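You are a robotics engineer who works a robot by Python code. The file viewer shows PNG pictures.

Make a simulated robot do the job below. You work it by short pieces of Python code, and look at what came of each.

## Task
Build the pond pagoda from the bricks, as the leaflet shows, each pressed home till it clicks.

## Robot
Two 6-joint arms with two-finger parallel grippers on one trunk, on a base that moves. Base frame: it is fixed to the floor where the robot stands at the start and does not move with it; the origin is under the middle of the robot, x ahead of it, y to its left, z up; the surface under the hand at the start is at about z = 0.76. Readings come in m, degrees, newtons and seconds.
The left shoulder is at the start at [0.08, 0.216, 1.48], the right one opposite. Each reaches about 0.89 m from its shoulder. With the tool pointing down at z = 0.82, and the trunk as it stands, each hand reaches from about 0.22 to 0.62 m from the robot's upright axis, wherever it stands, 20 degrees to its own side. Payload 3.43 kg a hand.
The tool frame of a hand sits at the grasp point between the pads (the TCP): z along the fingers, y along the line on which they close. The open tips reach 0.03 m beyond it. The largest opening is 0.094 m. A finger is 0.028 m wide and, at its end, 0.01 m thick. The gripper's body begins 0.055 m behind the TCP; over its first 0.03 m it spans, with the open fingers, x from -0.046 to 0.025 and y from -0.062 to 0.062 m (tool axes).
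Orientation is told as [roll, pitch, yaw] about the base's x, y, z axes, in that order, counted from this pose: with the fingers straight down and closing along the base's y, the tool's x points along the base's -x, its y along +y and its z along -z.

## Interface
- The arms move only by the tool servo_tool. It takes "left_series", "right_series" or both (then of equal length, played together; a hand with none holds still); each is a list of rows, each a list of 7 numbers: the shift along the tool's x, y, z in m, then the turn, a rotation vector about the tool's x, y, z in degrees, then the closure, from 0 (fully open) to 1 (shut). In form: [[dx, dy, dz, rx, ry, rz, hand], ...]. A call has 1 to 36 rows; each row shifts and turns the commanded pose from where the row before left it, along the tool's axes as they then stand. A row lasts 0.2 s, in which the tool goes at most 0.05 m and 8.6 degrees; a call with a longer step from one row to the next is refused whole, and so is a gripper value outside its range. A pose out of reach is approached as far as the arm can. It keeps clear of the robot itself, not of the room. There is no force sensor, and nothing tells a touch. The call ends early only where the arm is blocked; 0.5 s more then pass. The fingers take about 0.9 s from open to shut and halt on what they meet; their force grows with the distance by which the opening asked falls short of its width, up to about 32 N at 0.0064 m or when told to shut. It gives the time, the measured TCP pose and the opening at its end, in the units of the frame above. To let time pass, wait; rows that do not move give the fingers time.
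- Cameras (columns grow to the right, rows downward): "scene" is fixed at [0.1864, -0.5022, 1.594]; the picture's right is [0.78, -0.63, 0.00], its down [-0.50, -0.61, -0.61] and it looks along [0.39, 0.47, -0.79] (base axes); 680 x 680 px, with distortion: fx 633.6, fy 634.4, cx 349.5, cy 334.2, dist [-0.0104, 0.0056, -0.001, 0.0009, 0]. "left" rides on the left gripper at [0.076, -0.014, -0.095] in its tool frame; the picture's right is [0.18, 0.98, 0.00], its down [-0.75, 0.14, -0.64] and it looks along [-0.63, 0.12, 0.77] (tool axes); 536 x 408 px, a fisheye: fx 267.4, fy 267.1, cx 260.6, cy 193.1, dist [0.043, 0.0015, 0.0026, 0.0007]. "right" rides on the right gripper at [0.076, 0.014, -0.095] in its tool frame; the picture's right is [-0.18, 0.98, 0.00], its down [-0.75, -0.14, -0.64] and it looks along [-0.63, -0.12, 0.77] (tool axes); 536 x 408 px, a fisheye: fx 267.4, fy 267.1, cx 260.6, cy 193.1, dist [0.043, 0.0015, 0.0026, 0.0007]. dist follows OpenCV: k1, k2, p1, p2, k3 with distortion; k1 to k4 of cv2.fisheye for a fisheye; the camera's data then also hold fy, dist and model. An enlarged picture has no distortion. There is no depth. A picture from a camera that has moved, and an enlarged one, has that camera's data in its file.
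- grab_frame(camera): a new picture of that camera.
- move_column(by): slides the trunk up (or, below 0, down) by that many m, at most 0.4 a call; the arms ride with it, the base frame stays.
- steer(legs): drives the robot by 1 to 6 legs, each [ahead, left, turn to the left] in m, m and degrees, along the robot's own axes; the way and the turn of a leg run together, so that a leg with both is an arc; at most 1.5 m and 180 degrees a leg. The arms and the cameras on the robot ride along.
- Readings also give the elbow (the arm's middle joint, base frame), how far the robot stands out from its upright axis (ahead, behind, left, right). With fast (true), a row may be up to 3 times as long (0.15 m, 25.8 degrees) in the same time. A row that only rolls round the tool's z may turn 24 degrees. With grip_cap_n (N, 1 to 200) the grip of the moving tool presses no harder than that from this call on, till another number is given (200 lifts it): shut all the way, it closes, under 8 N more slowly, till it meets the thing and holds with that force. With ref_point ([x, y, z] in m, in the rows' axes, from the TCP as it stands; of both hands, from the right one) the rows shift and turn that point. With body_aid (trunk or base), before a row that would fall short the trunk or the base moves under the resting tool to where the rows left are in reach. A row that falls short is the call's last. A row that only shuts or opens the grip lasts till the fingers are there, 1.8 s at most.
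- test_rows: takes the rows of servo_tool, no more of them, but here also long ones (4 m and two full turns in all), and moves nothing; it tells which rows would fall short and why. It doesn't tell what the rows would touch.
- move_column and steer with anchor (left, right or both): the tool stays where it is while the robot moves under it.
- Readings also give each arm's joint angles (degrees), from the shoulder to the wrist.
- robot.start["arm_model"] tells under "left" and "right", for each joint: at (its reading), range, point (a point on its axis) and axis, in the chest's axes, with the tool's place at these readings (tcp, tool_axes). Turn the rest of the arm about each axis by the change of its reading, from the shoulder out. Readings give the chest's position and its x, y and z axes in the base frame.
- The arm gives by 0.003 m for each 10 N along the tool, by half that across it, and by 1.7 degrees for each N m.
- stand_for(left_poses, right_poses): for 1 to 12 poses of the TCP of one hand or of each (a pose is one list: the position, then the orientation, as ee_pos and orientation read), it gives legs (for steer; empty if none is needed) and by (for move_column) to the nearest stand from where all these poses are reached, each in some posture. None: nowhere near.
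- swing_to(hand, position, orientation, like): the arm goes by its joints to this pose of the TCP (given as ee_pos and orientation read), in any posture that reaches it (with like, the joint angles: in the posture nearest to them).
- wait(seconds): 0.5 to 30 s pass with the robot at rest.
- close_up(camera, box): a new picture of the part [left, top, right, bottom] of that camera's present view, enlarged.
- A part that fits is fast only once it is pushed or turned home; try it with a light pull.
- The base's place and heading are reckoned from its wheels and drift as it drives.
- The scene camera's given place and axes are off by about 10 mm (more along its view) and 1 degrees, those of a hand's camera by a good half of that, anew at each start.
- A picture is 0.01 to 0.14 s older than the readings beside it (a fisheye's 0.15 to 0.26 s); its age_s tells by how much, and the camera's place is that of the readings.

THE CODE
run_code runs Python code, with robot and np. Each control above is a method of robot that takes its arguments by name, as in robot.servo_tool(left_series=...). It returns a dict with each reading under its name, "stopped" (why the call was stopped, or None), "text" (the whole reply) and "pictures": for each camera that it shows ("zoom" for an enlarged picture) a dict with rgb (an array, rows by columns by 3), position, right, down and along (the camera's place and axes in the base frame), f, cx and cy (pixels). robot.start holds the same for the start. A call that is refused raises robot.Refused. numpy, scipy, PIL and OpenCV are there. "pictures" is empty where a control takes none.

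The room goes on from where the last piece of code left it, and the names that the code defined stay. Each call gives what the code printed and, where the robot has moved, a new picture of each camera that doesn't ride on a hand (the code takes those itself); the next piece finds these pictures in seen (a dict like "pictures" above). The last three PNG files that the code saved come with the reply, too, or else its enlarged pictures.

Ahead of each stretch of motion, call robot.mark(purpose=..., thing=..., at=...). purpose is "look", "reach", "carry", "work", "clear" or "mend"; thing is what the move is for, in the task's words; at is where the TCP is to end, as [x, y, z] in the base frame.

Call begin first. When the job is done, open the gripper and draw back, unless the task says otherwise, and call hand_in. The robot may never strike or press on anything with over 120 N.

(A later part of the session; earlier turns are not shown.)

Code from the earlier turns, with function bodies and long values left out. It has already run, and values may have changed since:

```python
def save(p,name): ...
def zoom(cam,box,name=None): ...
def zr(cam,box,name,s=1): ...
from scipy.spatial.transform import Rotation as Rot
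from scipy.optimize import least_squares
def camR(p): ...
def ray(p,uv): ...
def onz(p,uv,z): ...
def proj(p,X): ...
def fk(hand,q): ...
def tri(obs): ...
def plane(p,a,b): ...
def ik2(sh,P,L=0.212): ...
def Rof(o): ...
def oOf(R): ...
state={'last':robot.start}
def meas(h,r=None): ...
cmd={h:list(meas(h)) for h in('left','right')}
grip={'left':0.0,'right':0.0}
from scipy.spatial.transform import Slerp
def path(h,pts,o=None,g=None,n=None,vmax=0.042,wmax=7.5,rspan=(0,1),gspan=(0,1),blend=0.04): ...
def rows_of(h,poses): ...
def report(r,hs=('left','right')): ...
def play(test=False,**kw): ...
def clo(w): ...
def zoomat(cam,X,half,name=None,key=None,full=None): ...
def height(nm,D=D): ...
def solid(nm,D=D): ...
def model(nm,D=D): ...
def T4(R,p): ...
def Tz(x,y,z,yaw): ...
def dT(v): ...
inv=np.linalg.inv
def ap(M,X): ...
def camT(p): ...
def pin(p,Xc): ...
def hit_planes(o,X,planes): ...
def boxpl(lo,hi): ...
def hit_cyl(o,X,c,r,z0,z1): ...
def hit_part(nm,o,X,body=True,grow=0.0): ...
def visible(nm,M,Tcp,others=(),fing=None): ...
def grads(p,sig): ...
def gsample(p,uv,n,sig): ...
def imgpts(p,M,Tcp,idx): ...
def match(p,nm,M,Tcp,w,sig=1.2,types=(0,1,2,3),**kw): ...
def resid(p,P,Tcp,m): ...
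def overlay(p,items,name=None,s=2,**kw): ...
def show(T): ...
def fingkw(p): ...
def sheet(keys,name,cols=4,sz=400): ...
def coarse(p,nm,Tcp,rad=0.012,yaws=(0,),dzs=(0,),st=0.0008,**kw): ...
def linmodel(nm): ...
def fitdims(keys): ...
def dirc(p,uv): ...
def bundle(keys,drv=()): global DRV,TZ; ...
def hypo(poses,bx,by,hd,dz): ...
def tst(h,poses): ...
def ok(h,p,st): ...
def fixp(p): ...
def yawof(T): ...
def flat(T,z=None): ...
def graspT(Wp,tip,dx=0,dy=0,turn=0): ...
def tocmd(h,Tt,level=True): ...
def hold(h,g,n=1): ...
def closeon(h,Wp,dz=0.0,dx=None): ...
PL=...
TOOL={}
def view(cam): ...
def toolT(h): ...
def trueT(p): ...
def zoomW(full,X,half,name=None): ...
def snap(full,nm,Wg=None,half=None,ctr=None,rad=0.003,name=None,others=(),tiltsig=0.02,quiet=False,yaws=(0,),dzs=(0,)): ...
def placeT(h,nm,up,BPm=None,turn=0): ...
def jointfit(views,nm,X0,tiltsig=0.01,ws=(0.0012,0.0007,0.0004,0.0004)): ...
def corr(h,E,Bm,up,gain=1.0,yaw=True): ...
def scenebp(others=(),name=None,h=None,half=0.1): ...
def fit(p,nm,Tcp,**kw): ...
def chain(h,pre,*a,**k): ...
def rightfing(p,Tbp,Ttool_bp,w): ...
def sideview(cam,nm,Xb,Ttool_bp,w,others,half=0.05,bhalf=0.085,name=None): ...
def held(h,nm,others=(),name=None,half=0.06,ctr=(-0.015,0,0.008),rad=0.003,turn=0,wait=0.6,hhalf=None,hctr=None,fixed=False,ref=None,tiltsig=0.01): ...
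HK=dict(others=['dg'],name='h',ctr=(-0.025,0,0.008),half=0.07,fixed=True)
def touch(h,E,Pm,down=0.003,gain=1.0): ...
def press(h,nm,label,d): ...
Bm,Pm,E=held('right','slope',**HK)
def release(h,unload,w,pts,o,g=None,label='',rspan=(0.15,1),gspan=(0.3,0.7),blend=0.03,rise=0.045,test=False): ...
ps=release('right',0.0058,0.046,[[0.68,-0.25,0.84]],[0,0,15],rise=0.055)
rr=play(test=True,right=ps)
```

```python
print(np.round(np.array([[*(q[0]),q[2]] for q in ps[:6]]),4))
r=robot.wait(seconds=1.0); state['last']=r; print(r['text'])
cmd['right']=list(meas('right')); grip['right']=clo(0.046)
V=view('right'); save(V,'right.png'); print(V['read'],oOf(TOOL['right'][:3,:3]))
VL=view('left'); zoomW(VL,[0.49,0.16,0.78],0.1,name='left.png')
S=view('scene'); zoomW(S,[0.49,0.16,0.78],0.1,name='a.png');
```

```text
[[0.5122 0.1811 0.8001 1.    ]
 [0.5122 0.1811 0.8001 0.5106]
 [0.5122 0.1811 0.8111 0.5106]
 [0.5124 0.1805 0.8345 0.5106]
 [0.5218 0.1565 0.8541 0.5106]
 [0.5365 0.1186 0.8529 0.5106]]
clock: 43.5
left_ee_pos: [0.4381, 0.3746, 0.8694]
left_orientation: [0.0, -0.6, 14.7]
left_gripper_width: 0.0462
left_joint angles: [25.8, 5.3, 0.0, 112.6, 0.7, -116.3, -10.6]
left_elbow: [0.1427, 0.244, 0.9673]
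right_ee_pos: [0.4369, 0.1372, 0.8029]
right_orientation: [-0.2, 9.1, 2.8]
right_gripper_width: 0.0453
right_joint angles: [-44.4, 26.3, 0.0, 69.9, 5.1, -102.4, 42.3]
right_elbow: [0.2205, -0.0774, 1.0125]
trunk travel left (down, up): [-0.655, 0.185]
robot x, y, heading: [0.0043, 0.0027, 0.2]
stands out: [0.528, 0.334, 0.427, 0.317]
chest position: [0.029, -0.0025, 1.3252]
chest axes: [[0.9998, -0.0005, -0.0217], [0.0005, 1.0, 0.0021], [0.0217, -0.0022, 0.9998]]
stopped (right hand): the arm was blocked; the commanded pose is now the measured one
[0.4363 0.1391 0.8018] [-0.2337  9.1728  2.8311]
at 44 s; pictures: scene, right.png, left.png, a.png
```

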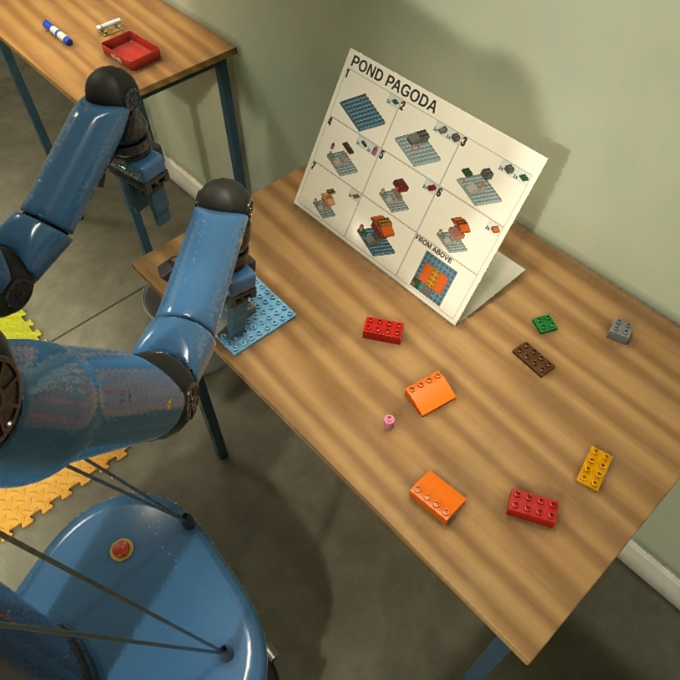

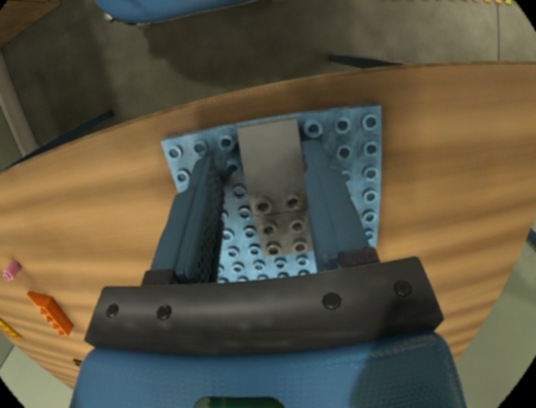

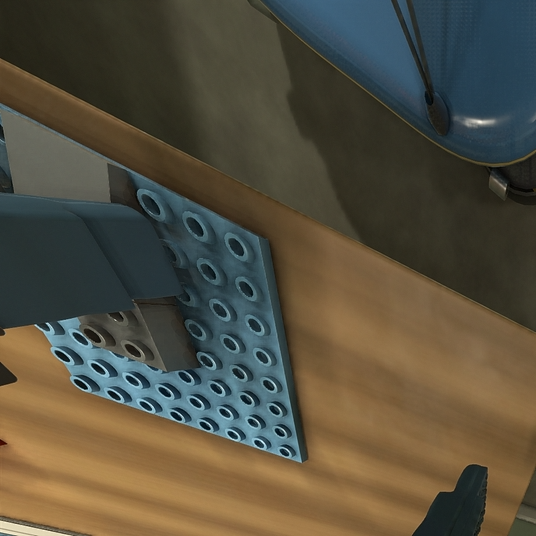

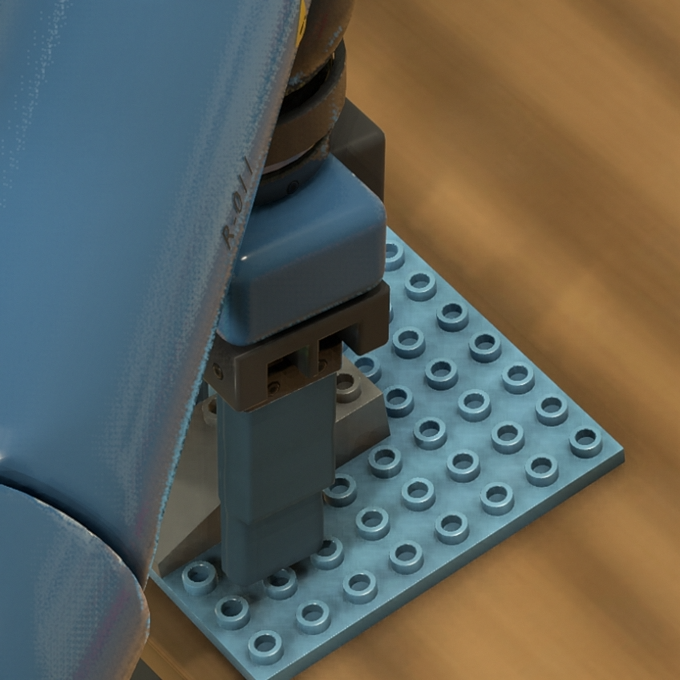

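```python
log=[([-4.1,-5.8,0,116,0,-108.7,4.2],[0.42,-0.1925,0.9787],[0.1,-0.1,-0.1],0),
([4.4,29.2,0,57.9,-0.2,-85.9,42.4],[0.6309,-0.2558,0.9114],[-0.4,-0.1,-46.8],0),
([4.5,31.3,0,83.5,0,-113.4,42.3],[0.6308,-0.2557,0.9119],[-0.1,0,-46.7],1),
([4.3,30,0,64.4,0.1,-93.6,44.1],[0.6358,-0.2545,0.7953],[-0.5,0.6,-48.3],1),
([-44.4,36.4,0,55.9,-0.7,-91.9,40.6],[0.5057,0.1779,0.8125],[-0.2,0.7,3.8],1),
([-44.4,37.8,0,52.6,-1.1,-90,40.2],[0.5115,0.1826,0.8072],[-0.4,0.5,4.2],1),
([-44.4,37.8,0,52.3,-1.1,-89.6,40.2],[0.5103,0.1807,0.8067],[-0.5,0.5,4.2],1),
([-44.2,38.1,0,50.7,-0.8,-88.8,40.1],[0.5094,0.1794,0.8024],[-0.5,0.6,4.1],1),
([-44.8,29.3,0,65.4,2.0,-97.5,41.8],[0.4612,0.1541,0.8011],[-0.2,4.7,3.1],1),
([-44.4,26.3,0,69.9,5.1,-102.4,42.3],[0.4369,0.1372,0.8029],[-0.2,9.1,2.8],1)]
for q,p,o,low in log:
    P,R,pts=fk('right',q); off=np.array([-0.0034,0.0006,-0.1603])*low
    print(((np.array(p)-P-off)*1000).round(1),oOf(R).round(1),o,'elbow',(pts[3]+off).round(4),'wrist',(pts[5]+off).round(4))
print(robot.test_rows(right_series=[[0,0,-0.03,0,0,0,0.5]])['text'])
print(robot.test_rows(right_series=[[0,0,0,0,0,0,0.5]])['text'])
S=view('scene'); zoom('scene',[0,150,330,480],'a.png')
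V=view('right'); zoomW(V,ap(TOOL['right'],[[0,0,0.03]])[0],0.05,name='b.png');
zoom('left',[0,0,268,268],'c.png');
```

```text
[24.   0.6 -7.6] [ 0.1 -1.5 -0.1] [0.1, -0.1, -0.1] elbow [ 0.0807 -0.2157  1.1164] wrist [ 0.3906 -0.1935  1.1913]
[ 23.3   1.2 -13. ] [  0.7  -1.  -46.8] [-0.4, -0.1, -46.8] elbow [ 0.289  -0.2318  1.1824] wrist [ 0.6033 -0.256   1.1294]
[ 26.6   0.9 -12.7] [  0.9  -1.  -46.8] [-0.1, 0, -46.7] elbow [ 0.2963 -0.2324  1.03  ] wrist [ 0.5991 -0.2563  1.1296]
[ 24.6   0.4 -12.2] [  0.6  -0.5 -48.4] [-0.5, 0.6, -48.3] elbow [ 0.2898 -0.2311  1.0251] wrist [ 0.6083 -0.2551  1.0125]
[23.1 -0.5 -8.9] [-0.3 -0.8  3.8] [-0.2, 0.7, 3.8] elbow [ 0.2521 -0.0438  1.0507] wrist [0.4798 0.1791 1.0265]
[23.9  1.3 -9.7] [-0.6 -1.   4.2] [-0.4, 0.5, 4.2] elbow [ 0.2567 -0.0393  1.0567] wrist [0.4838 0.183  1.022 ]
[22.6 -0.7 -8.6] [-0.5 -1.1  4.2] [-0.5, 0.5, 4.2] elbow [ 0.2567 -0.0393  1.0567] wrist [0.4837 0.1829 1.0203]
[22.  -0.4 -7. ] [-0.6 -0.5  4.1] [-0.5, 0.6, 4.1] elbow [ 0.2583 -0.0389  1.0581] wrist [0.4854 0.1818 1.0144]
[20.7 -1.6 -5.8] [-0.4  3.4  3.2] [-0.2, 4.7, 3.1] elbow [ 0.2259 -0.0674  1.0225] wrist [0.4526 0.1577 1.0116]
[21.3 -4.1 -3.4] [-0.4  8.   2.9] [-0.2, 9.1, 2.8] elbow [ 0.2156 -0.0796  1.0119] wrist [0.444  0.144  1.0094]
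every row is in reach
every row is in reach
at 44 s; pictures: scene, a.png, b.png, c.png
```

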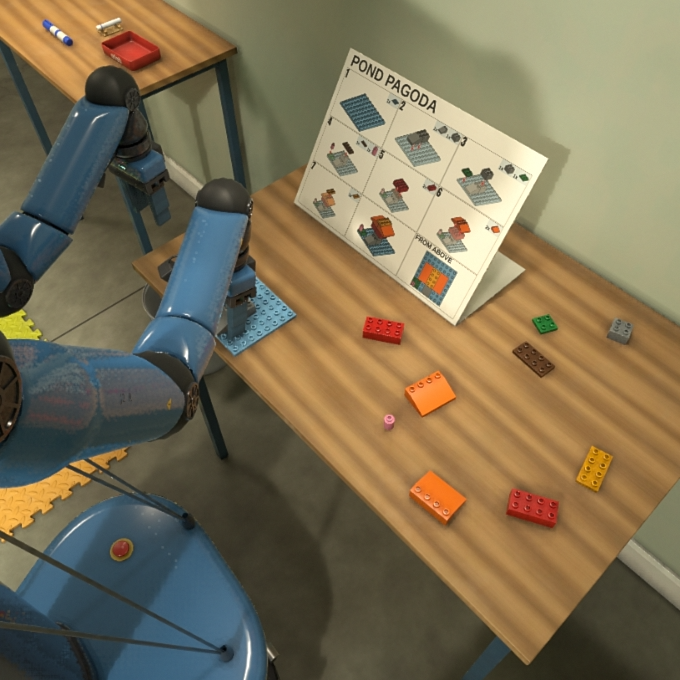

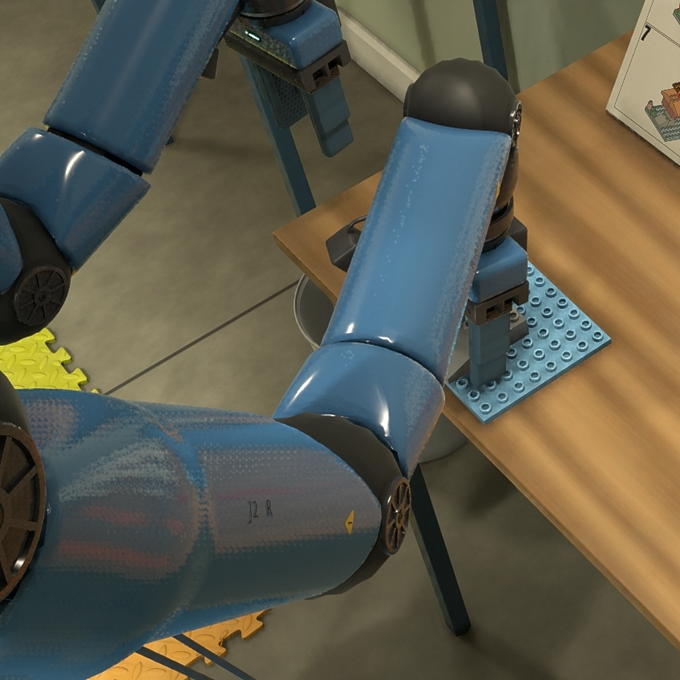

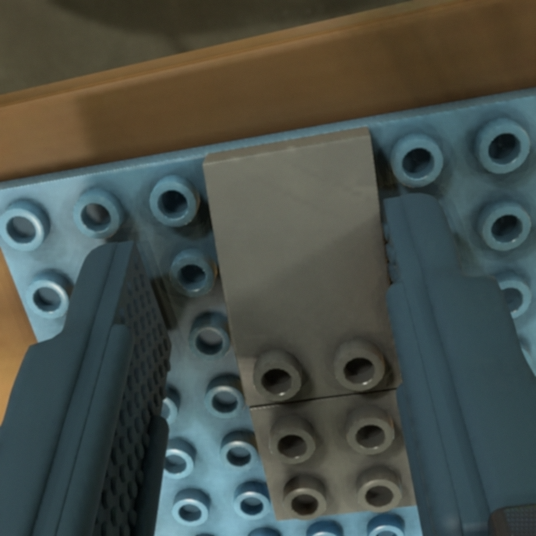

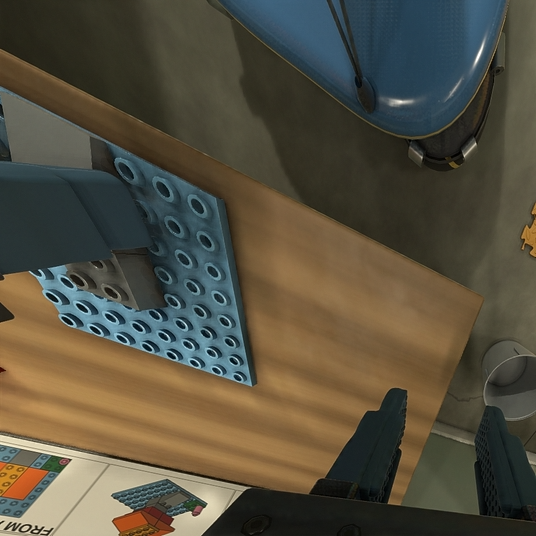

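```python
h='right'; p0,R=cmd[h]; g=grip[h]; sl=Slerp([0,1],Rot.from_matrix([R,Rof([0,0,3])]))
ps=[(p0+[0,0,0.04],R,g),(p0+[0.005,0,0.055],sl(0.5).as_matrix(),g),(p0+[0.01,0,0.06],sl(1).as_matrix(),g)]
robot.mark(purpose='mend',thing='baseplate (lift the hand off)',at=[float(x) for x in ps[-1][0]])
r=play(right=ps); print(r['text'])
```

```text
right t 45.3 pos [0.4738 0.1513 0.8566] ori [-1.0, -0.2, 3.5] w 0.0466 err mm [26.9 14.1 -6.3] cmd ori [0. 0. 3.] q [-45.3, 28.2, 0.0, 77.2, -1.9, -104.8, 41.4]
clock: 45.3
left_ee_pos: [0.44, 0.377, 0.8688]
left_orientation: [0.0, -0.3, 14.8]
left_gripper_width: 0.0462
left_joint angles: [25.8, 5.3, 0.0, 112.6, 0.7, -116.3, -10.6]
left_elbow: [0.1465, 0.2468, 0.966]
right_ee_pos: [0.4738, 0.1513, 0.8566]
right_orientation: [-1.0, -0.2, 3.5]
right_gripper_width: 0.0466
right_joint angles: [-45.3, 28.2, 0.0, 77.2, -1.9, -104.8, 41.4]
right_elbow: [0.225, -0.0708, 1.0189]
right joints allow a turn about the tool's z of: [130.0, -210.0]
trunk travel left (down, up): [-0.655, 0.185]
robot x, y, heading: [0.0048, 0.0031, 0.2]
stands out: [0.526, 0.335, 0.429, 0.314]
chest position: [0.0341, -0.0001, 1.3258]
chest axes: [[0.9997, -0.0001, -0.0249], [0.0001, 1.0, -0.0001], [0.0249, 0.0001, 0.9997]]
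at 45 s; pictures: scene
```

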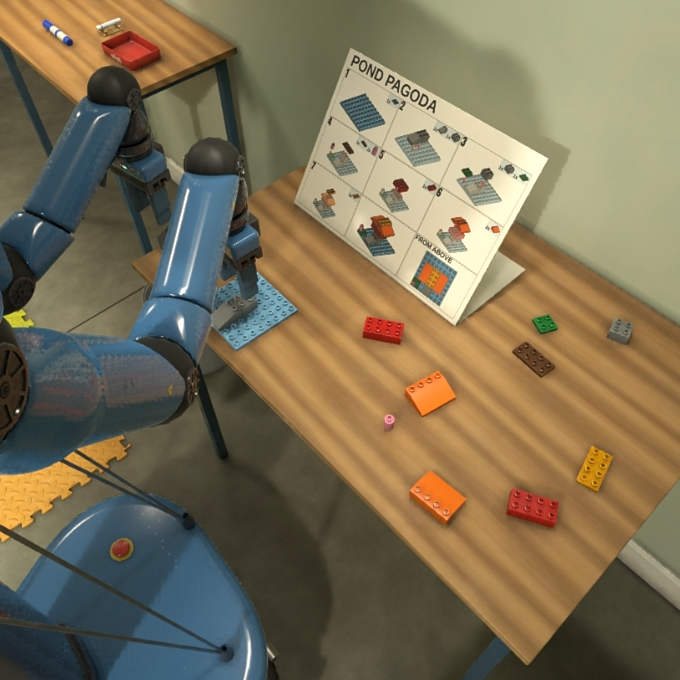

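```python
for i in range(2):
    r=robot.wait(seconds=0.7); report(r,('right',))
cmd['right']=[meas('right')[0],Rof([0,0,3])]
V=view('right'); save(V,'right.png')
S=view('scene'); zoomW(S,[0.485,0.15,0.775],0.1,name='a.png');
```

```text
right t 46.0 pos [0.4736 0.1512 0.8565] ori [-1.0, -0.3, 3.5] w 0.0466 err mm [26.7 14.  -6.4] cmd ori [0. 0. 3.] q [-45.3, 28.2, 0.0, 77.2, -1.9, -104.8, 41.4]
right t 46.7 pos [0.4737 0.1513 0.8565] ori [-1.0, -0.3, 3.5] w 0.0466 err mm [26.8 14.1 -6.4] cmd ori [0. 0. 3.] q [-45.3, 28.2, 0.0, 77.2, -1.9, -104.8, 41.4]
at 47 s; pictures: scene, right.png, a.png
```

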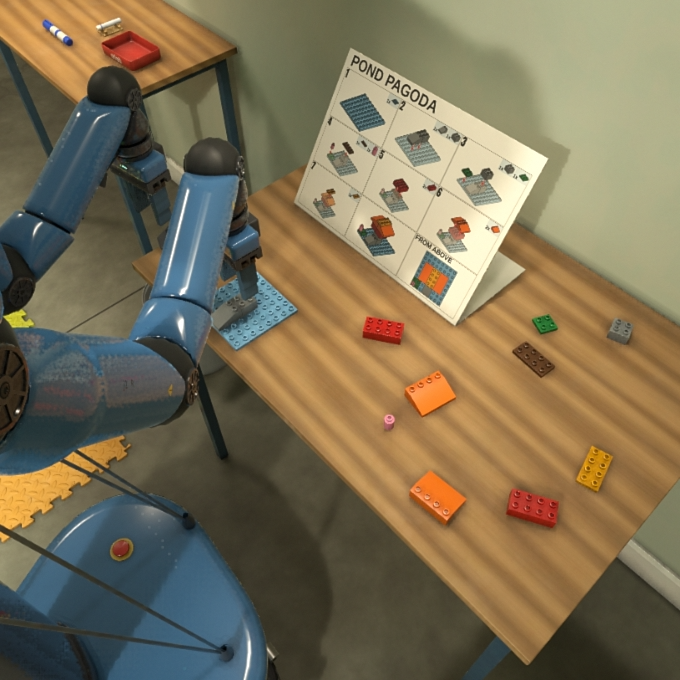

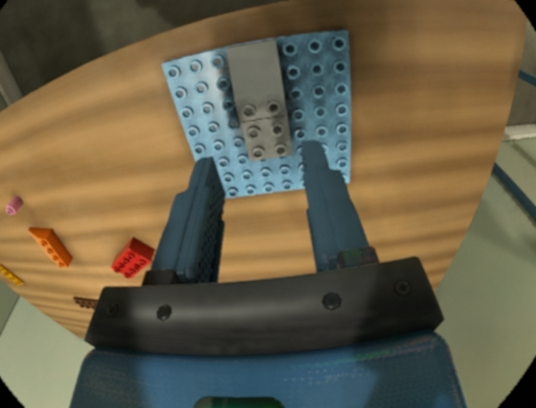

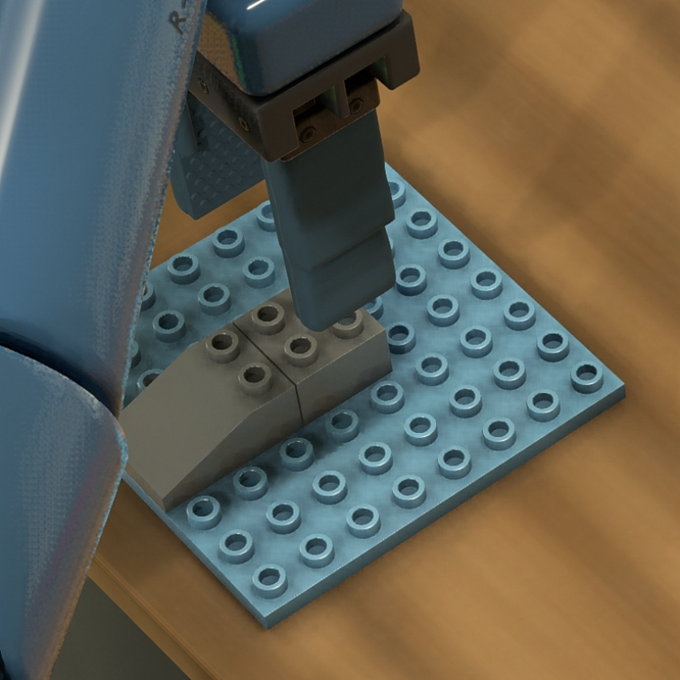

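```python
BP0=Tz(0.5475,0.184,0.7587,4.2)
V=view('right'); print(V['read'],cmd['right'][0])
T_=V['T']; Vf=dict(V); Vf['position']=T_[:3,3]; Vf['right'],Vf['down'],Vf['along']=T_[:3,:3].T
c=onz(Vf,[[163,62],[349,31]],0.765); print(c); d=c[1]-c[0]; yw=np.degrees(np.arctan2(d[1],d[0]))-90
G=Tz(*c.mean(0)[:2],0.7587,yw)@Tz(0.064,0,0,0); print(show(G))
Pm=snap(V,'bp',G,half=0.08,ctr=[0,0,0.008],others=[(n,G@PL[n]) for n in('dg','slope')],rad=0.004,dzs=(-0.0015,0,0.0015),name='a.png')
BP=flat(Pm,0.7587)
for n,o in(('dg','slope'),('slope','dg')):
    W=snap(V,n,Pm@PL[n],others=[(o,Pm@PL[o])],rad=0.001,tiltsig=0.004)
Ws=scenebp(['dg','slope'])
print(robot.test_rows(right_series=[[0,0,0,0,0,0,0.5]])['text'])
```

```text
[0.4735 0.1511 0.8549] [0.4737 0.1513 0.8565]
[[0.4165 0.0889 0.765 ]
 [0.4111 0.2157 0.765 ]]
xyz [477.77 155.01 758.7 ] rpy [0.   0.   2.43]
r50_bp xyz [477.68 154.44 759.67] rpy [0.   0.02 2.99] | vs expected xyz [-0.11 -0.56  0.97] rpy [0.   0.02 0.56] n 1323 rms 0.31
r51_dg xyz [477.72 154.56 766.16] rpy [ 0.07 -0.05  3.02] | vs expected xyz [0.04 0.11 0.09] rpy [ 0.07 -0.07  0.03] n 253 rms 0.43
r52_slope xyz [437.15 152.29 767.25] rpy [0.16 0.44 2.91] | vs expected xyz [-0.59 -0.04  1.16] rpy [ 0.16  0.42 -0.09] n 189 rms 0.4
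scene bp xyz [478.05 154.57 758.7 ] rpy [ 0.02 -0.01  2.93] vs BP xyz [0.38 0.11 0.  ] rpy [ 0.02 -0.01 -0.06] 1437 0.22
every row is in reach
at 47 s; pictures: scene, a.png
```

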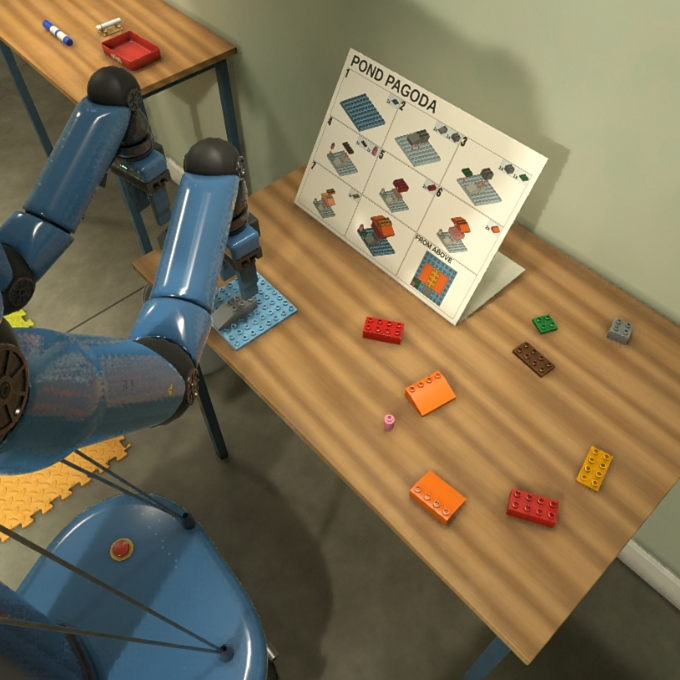

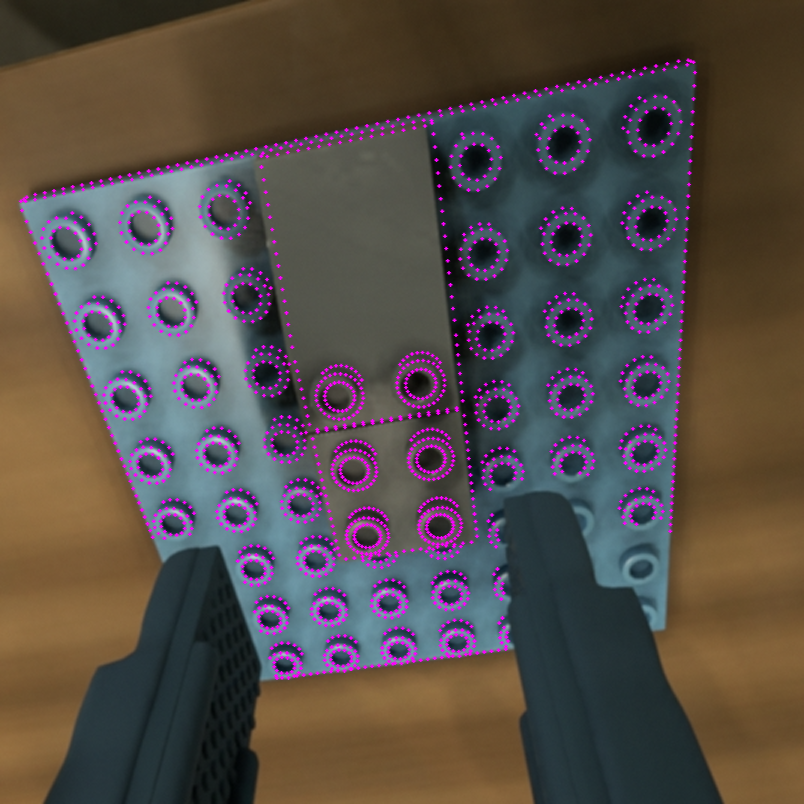

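```python
h='right'; cmd[h][1]=Rof([-1.0,-0.3,3.5])
Tg=graspT(flat(Pm)@PL['dg'],0.010); pg=Tg[:3,3]
robot.mark(purpose='mend',thing='baseplate',at=[float(x) for x in pg])
r=play(right=path(h,[pg+[0,0,0.019]],Tg[:3,:3],n=4))
r=robot.wait(seconds=0.5); report(r,(h,))
V=view(h); Pm=snap(V,'bp',Pm,half=0.07,ctr=[-0.01,0,0.008],others=[(n,Pm@PL[n]) for n in('dg','slope')],rad=0.004,dzs=(-0.0015,0,0.0015),name='a.png')
```

```text
right t 48.4 pos [0.4794 0.153  0.8243] ori [-0.1, 0.0, 2.9] w 0.0466 err mm [ 1.7 -1.4 -0.8] cmd ori [0.   0.   2.99] q [-44.7, 28.4, 0.0, 71.3, -1.1, -98.7, 41.7]
right t 48.9 pos [0.4794 0.1529 0.8243] ori [-0.1, 0.0, 2.9] w 0.0466 err mm [ 1.7 -1.5 -0.8] cmd ori [0.   0.   2.99] q [-44.7, 28.4, 0.0, 71.3, -1.1, -98.7, 41.7]
r53_bp xyz [476.23 155.87 759.52] rpy [-0.01  0.06  2.97] | vs expected xyz [-1.38  1.5  -0.15] rpy [-0.01  0.04 -0.02] n 1154 rms 0.34
at 49 s; pictures: scene, a.png
```

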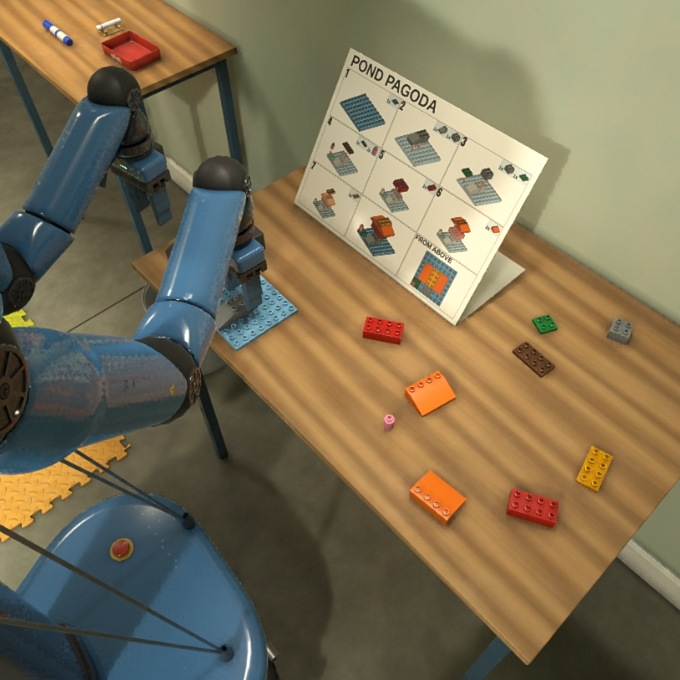

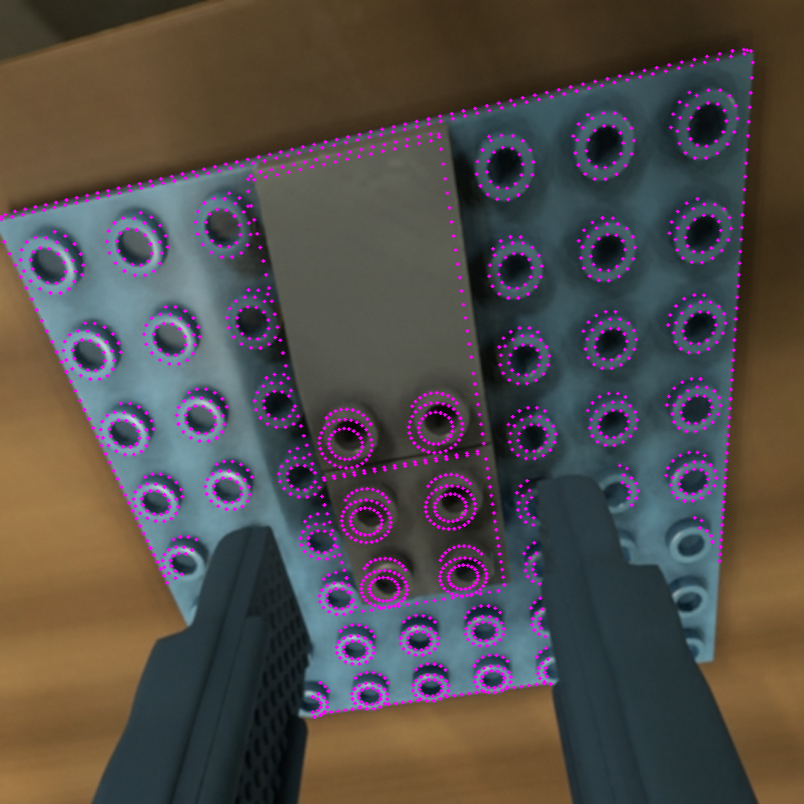

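```python
h='right'; Tg=graspT(flat(Pm)@PL['dg'],0.010); pg=Tg[:3,3]; R=Tg[:3,:3]
pd=np.array([0.538,0.180,pg[2]]); Rd=Rof([0,0,4.0])
ps=path(h,[pg],R,n=2); ps+=[(pg,R,1.0)]
ps2=chain(h,ps,[pg+[0,0,0.007],pd+[0,0,0.007],pd+[0,0,0.0003]],Rd,n=6,blend=0.005)
rr=play(test=True,right=ps2)
if 'every row' in rr['text']:
    robot.mark(purpose='mend',thing='baseplate',at=[float(x) for x in pd])
    r=play(right=ps2)
    if not r['stopped']:
        r=robot.wait(seconds=0.5); report(r,(h,)); print(r['chest position'],r['chest axes'])
        V=view(h); G=Tz(pd[0],pd[1],Pm[2,3],4.0); Pm=snap(V,'bp',G,half=0.07,ctr=[-0.01,0,0.008],others=[(n,G@PL[n]) for n in('dg','slope')],rad=0.004,dzs=(-0.0015,0,0.0015),name='a.png')
        BP=flat(Pm,0.7587); S=view('scene'); Ws=snap(S,'bp',BP,half=0.1,others=[(n,BP@PL[n]) for n in('dg','slope')],rad=0.004)
```

```text
9 rows: every row is in reach
right t 51.9 pos [0.5349 0.1757 0.8065] ori [-0.6, 0.9, 3.7] w 0.0307 err mm [-3.1 -4.3  0.3] cmd ori [0. 0. 4.] q [-42.2, 42.6, 0.0, 43.0, -0.7, -85.7, 38.6]
right t 52.5 pos [0.5335 0.176  0.8063] ori [-0.7, 1.4, 3.6] w 0.0307 err mm [-4.5 -4.   0.1] cmd ori [0. 0. 4.] q [-42.2, 42.8, 0.0, 42.7, -0.6, -86.1, 38.6]
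[0.0308, -0.0008, 1.325] [[0.9997, -0.0002, -0.0227], [0.0003, 1.0, 0.0004], [0.0227, -0.0004, 0.9997]]
r54_bp xyz [537.92 179.59 759.14] rpy [0.02 0.02 3.6 ] | vs expected xyz [-0.11 -0.4  -0.38] rpy [ 0.02  0.02 -0.4 ] n 979 rms 0.33
s55_bp xyz [533.94 174.76 759.04] rpy [ 0.03 -0.02  3.61] | vs expected xyz [-4.27 -4.57  0.34] rpy [ 0.03 -0.02  0.01] n 1379 rms 0.26
at 52 s; pictures: scene, a.png
```

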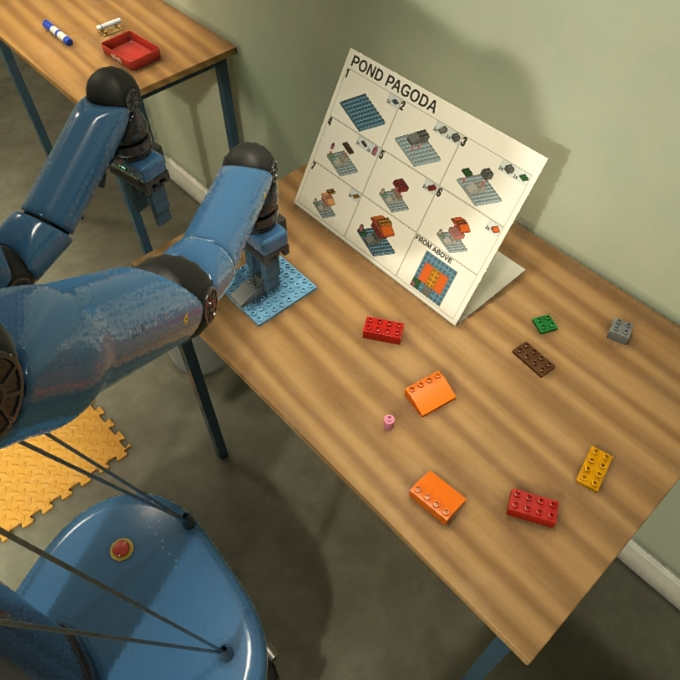

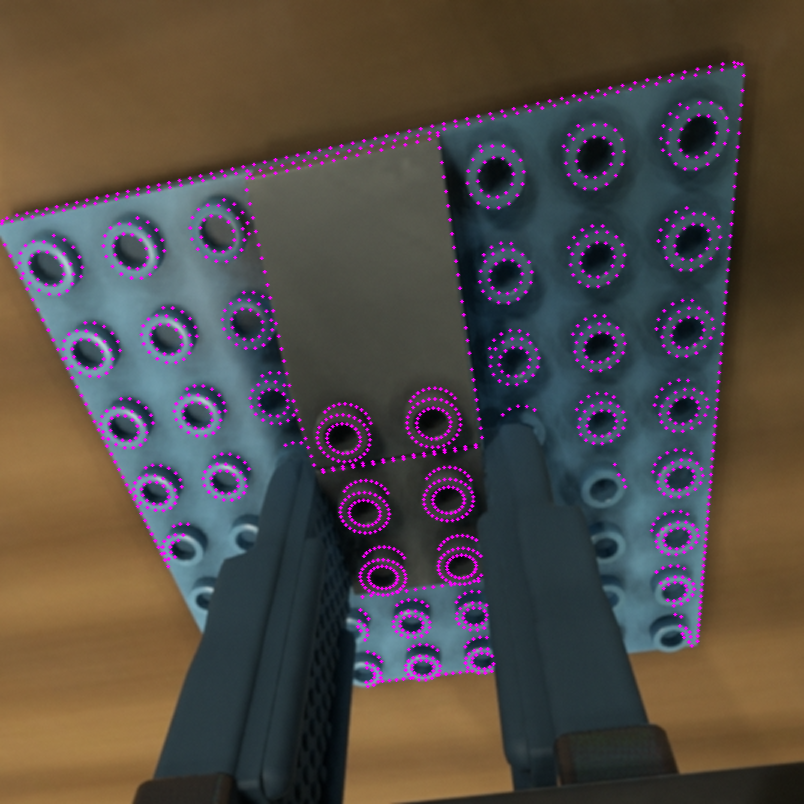

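```python
def report(r,hs=('left','right')):
    state['last']=r
    if r['stopped']: print('STOPPED',r['stopped']); print(r['text'])
    for h in hs:
        p,R=meas(h,r); print(h,'t',r['clock'],'pos',p,'ori',r[h+'_orientation'],'w',r[h+'_gripper_width'],'err mm',((p-cmd[h][0])*1000).round(1),'cmd yaw',oOf(cmd[h][1]).round(2)[2],'q',r[h+'_joint angles'],'chest',r['chest position'],r['chest axes'][2][:2],r['trunk travel left (down, up)'][1])
h='right'; p=cmd[h][0]+[0,0,0.004]
robot.mark(purpose='mend',thing='baseplate',at=[float(x) for x in p])
r=play(right=[(p,cmd[h][1],1.0)])
if not r['stopped']:
    r=robot.wait(seconds=0.5); report(r,(h,))
    V=view(h); print('read-cmd',(V['read']-cmd[h][0])*1000)
    G=Tz(0.538,0.18,0.7635,4.0); Pm=snap(V,'bp',G,half=0.07,ctr=[-0.01,0,0.008],others=[(n,G@PL[n]) for n in('dg','slope')],rad=0.004,dzs=(-0.0015,0,0.0015),name='a.png')
    G=Tz(*(V['read']-cmd[h][0]),0)@Pm; S=view('scene'); Ws=snap(S,'bp',G,half=0.1,others=[(n,G@PL[n]) for n in('dg','slope')],rad=0.004,name='b.png')
```

```text
right t 53.8 pos [0.5385 0.1798 0.8111] ori [0.0, 0.7, 3.6] w 0.0306 err mm [ 0.5 -0.2  0.9] cmd yaw 4.0 q [-42.3, 42.9, 0.0, 43.6, -0.7, -86.0, 38.7] chest [0.0337, 0.0002, 1.3255] [0.0248, 0.0001] 0.185
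right t 54.3 pos [0.5386 0.1798 0.8108] ori [0.0, 0.7, 3.6] w 0.0306 err mm [ 0.6 -0.2  0.6] cmd yaw 4.0 q [-42.3, 42.9, 0.0, 43.6, -0.7, -86.0, 38.7] chest [0.034, 0.0002, 1.3255] [0.025, 0.0002] 0.185
read-cmd [ 1.8971 -0.6329 -1.1348]
r56_bp xyz [538.54 180.03 763.12] rpy [ 0.44 -0.73  3.58] | vs expected xyz [ 0.55 -0.   -0.38] rpy [ 0.44 -0.73 -0.42] n 975 rms 0.33
s57_bp xyz [540.1  179.62 763.59] rpy [ 0.58 -0.75  3.59] | vs expected xyz [-0.3   0.25  1.61] rpy [ 0.14 -0.02  0.01] n 1404 rms 0.26
at 54 s; pictures: scene, a.png, b.png
```

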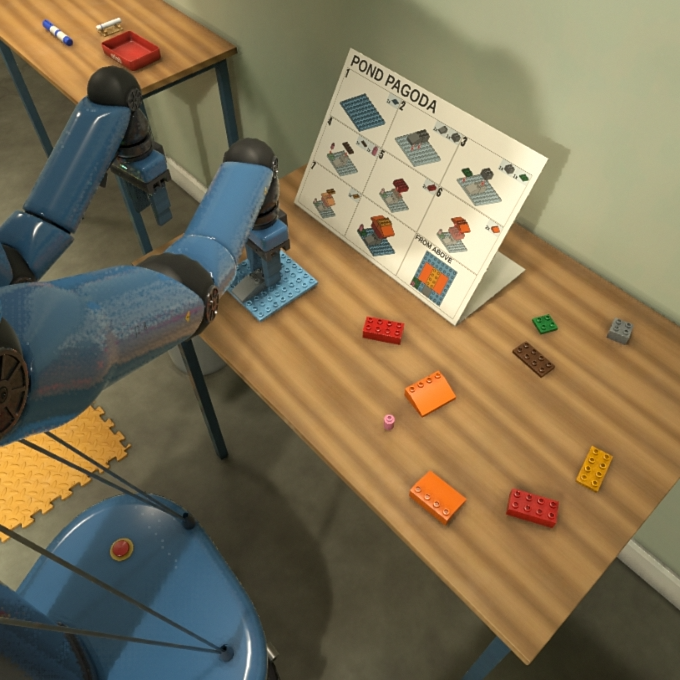

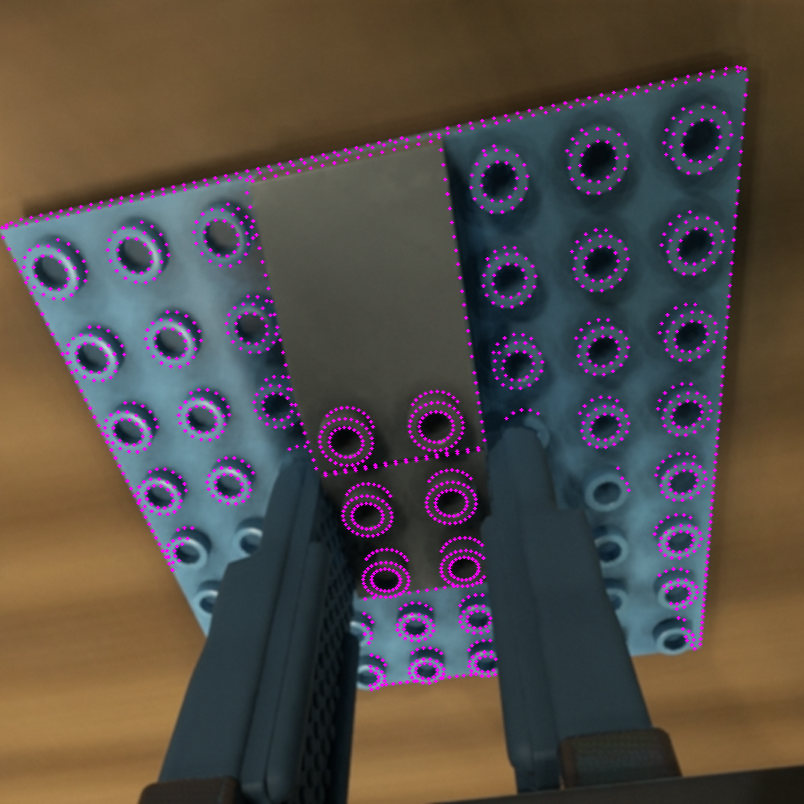

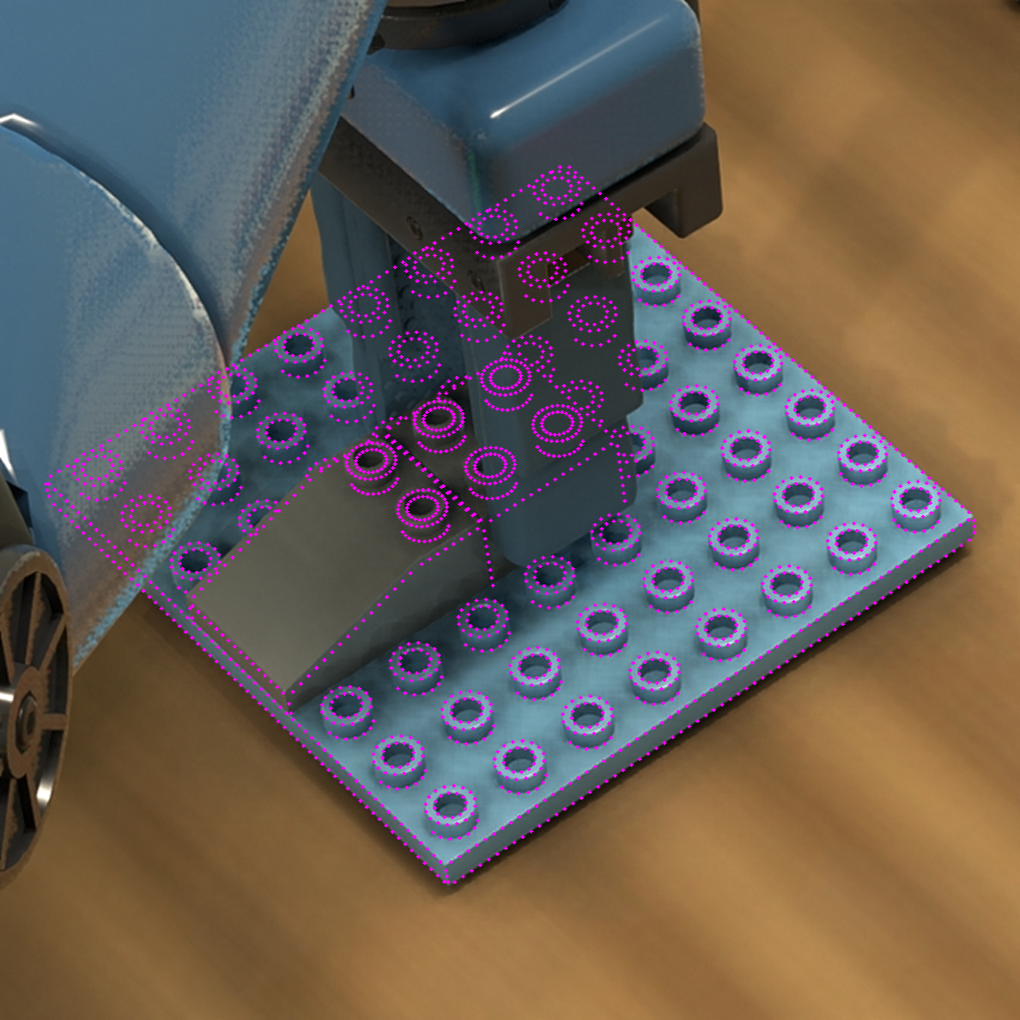

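```python
h='right'; p0=cmd[h][0]+[0,0,-0.0031]; R=cmd[h][1]
robot.mark(purpose='mend',thing='baseplate',at=[float(x) for x in p0])
r=play(right=[(cmd[h][0]+[0,0,-0.002],R,1.0),(p0,R,1.0),(p0,R,clo(0.046))])
if not r['stopped']:
    robot.mark(purpose='reach',thing='second grey 2x2 brick',at=[0.68,-0.25,0.84])
    r=play(right=path(h,[p0+[0,0,0.05],[0.68,-0.25,0.84]],[0,0,15],rspan=(0.15,1),blend=0.025))
    BP=Tz(0.539,0.1795,0.7587,3.6); BP=scenebp(['dg','slope'],'a.png'); S=view('scene')
    for n,o in(('dg','slope'),('slope','dg')): W=snap(S,n,BP@PL[n],half=0.07,others=[(o,BP@PL[o])],rad=0.001,tiltsig=0.004)
```

```text
right t 55.9 pos [0.5375 0.1778 0.8082] ori [-0.1, 0.4, 4.1] w 0.0463 err mm [-0.5 -2.2  1.1] cmd yaw 4.0 q [-42.3, 42.6, 0.0, 43.5, -0.7, -85.4, 38.3] chest [0.0338, 0.0001, 1.3255] [0.0249, 0.0001] 0.185
right t 60.0 pos [ 0.6797 -0.2523  0.8372] ori [0.4, 0.4, 14.9] w 0.0463 err mm [-0.3 -2.3 -2.8] cmd yaw 15.0 q [3.7, 38.9, 0.0, 56.4, 0.3, -94.4, -18.4] chest [0.0339, 0.0001, 1.3255] [0.0249, 0.0001] 0.185
scene bp xyz [541.84 179.63 758.7 ] rpy [0.04 0.   3.95] vs BP xyz [ 2.85 -0.05  0.  ] rpy [0.04 0.   0.35] 1679 0.2
s58_dg xyz [542.67 181.3  763.16] rpy [ 0.23 -0.05  4.01] | vs expected xyz [ 0.94  1.61 -1.94] rpy [ 0.23 -0.05  0.06] n 277 rms 0.28
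s59_slope xyz [502.56 178.04 763.65] rpy [ 0.56 -0.01  3.87] | vs expected xyz [ 0.7   1.12 -1.45] rpy [ 0.56 -0.01 -0.08] n 203 rms 0.18
at 60 s; pictures: scene, a.png
```

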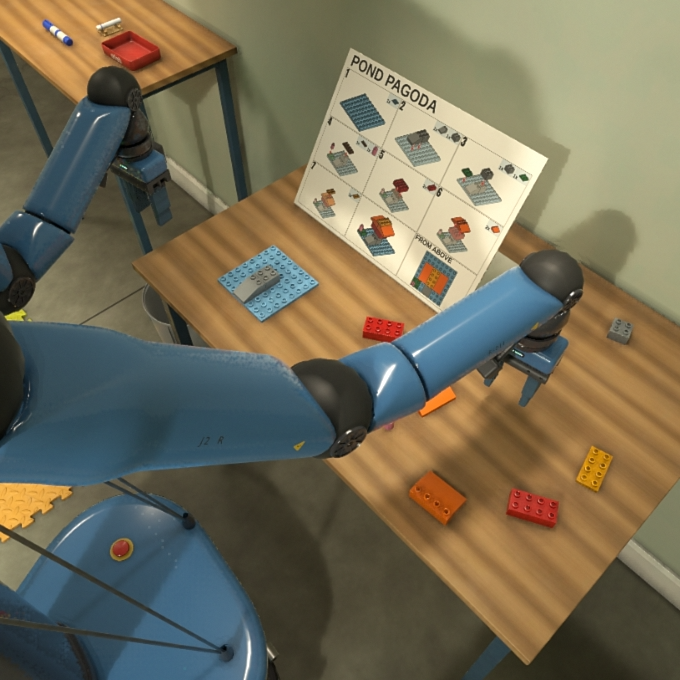

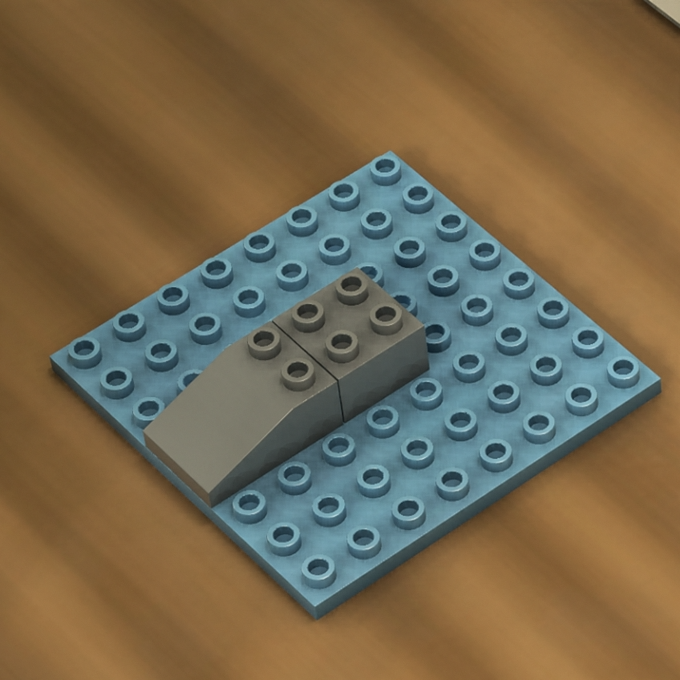

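```python
def gapcheck(p,nm,Tb,others,kwx={}):
    """height and tilt of a placed piece over its seat, its plan position held on the stud grid"""
    M=model(nm); kw=dict(others=[(n,Tb@PL[n]) for n in others if n!=nm],**kwx); v=np.zeros(3); X=lambda v:Tb@PL[nm]@dT(np.array([0,0,v[0],v[1],v[2],0]))
    for w in (0.002,0.001,0.0005,0.0004):
        m=match(p,nm,M,X(v),max(2.0,w*p['f']/X(v)[2,3]),**kw)
        if len(m['idx'])<12: print(nm,'not seen'); return
        v=least_squares(lambda v:np.r_[resid(p,M[0],X(v),m),v[1:]/0.02],v,loss='cauchy',f_scale=max(0.7,w*1200),x_scale=[1e-3,0.02,0.02]).x
    print('  %s gap %.2f mm tilt %s n %d rms %.2f'%(nm,v[0]*1000,np.degrees(v[1:]).round(2),len(m['idx']),1.48*np.median(np.abs(resid(p,M[0],X(v),m))))); return v
def scenecheck(placed,G=None,name=None,half=0.085):
    G=BP if G is None else G; S=view('scene'); p=zoomW(S,ap(G,[[0,0,0.025]])[0],half); Ci=inv(p['T']); kw={'others':[(n,Ci@G@PL[n]) for n in placed]}
    T=coarse(p,'bp',Ci@G,rad=0.006,st=0.0005,**kw); T,m=fit(p,'bp',T,tiltsig=0.001,**kw); print('scene bp',show(p['T']@T),len(m['idx']),round(m['rms'],2))
    for n in placed: gapcheck(p,n,T,placed)
    if name: save(p,name)
    return p['T']@T
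PLACED=['dg','slope']; scenecheck(PLACED)
def leg(r,x,y,hd):
    x0,y0,h0=r['robot x, y, heading']; th=np.radians(hd-h0); d=Rot.from_euler('z',-h0,degrees=True).apply([x-x0,y-y0,0])[:2]
    s,c=(np.sin(th)/th,(1-np.cos(th))/th) if abs(th)>1e-4 else (1,0)
    a=np.linalg.solve([[s,-c],[c,s]],d); return [float(a[0]),float(a[1]),float(hd-h0)]
L=leg(state['last'],0.175,-0.08,40); print(L)
robot.mark(purpose='reach',thing='second grey 2x2 brick',at=[0.68,-0.25,0.84])
r=robot.steer(legs=[L],anchor='right'); report(r); print(r['text'])
```

```text
scene bp xyz [541.84 179.65 758.71] rpy [0.03 0.01 3.95] 1661 0.23
  dg gap -0.09 mm tilt [ 0.11 -0.06] n 276 rms 0.28
  slope gap 0.02 mm tilt [0.48 0.14] n 226 rms 0.39
[0.14151714627616319, -0.1381289871582912, 40.1]
left t 66.1 pos [0.2725 0.4872 0.8671] ori [0.0, -0.5, 54.7] w 0.0462 err mm [-167.5  107.2    2.1] cmd yaw 15.0 q [24.3, 8.2, 0.0, 107.2, 0.1, -115.0, -9.4] chest [0.1774, -0.0836, 1.323] [0.0001, 0.0] 0.185
right t 66.1 pos [ 0.6773 -0.2571  0.8389] ori [0.2, 0.0, 14.8] w 0.0463 err mm [-2.7 -7.1 -1.1] cmd yaw 15.0 q [51.2, -5.9, 0.0, 117.9, 0.1, -112.1, -26.1] chest [0.1774, -0.0836, 1.323] [0.0001, 0.0] 0.185
clock: 66.1
left_ee_pos: [0.2725, 0.4872, 0.8671]
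left_orientation: [0.0, -0.5, 54.7]
left_gripper_width: 0.0462
left_joint angles: [24.3, 8.2, 0.0, 107.2, 0.1, -115.0, -9.4]
left_elbow: [0.1411, 0.2147, 0.9713]
right_ee_pos: [0.6773, -0.2571, 0.8389]
right_orientation: [0.2, 0.0, 14.8]
right_gripper_width: 0.0463
right_joint angles: [51.2, -5.9, 0.0, 117.9, 0.1, -112.1, -26.1]
right_elbow: [0.3755, -0.1963, 0.9593]
trunk travel left (down, up): [-0.655, 0.185]
robot x, y, heading: [0.1773, -0.0793, 39.8]
stands out: [0.489, 0.397, 0.43, 0.509]
chest position: [0.1774, -0.0836, 1.323]
chest axes: [[0.768, 0.6404, -0.0001], [-0.6404, 0.768, 0.0001], [0.0001, 0.0, 1.0]]
at 66 s; pictures: scene, 522_zoom.png
```

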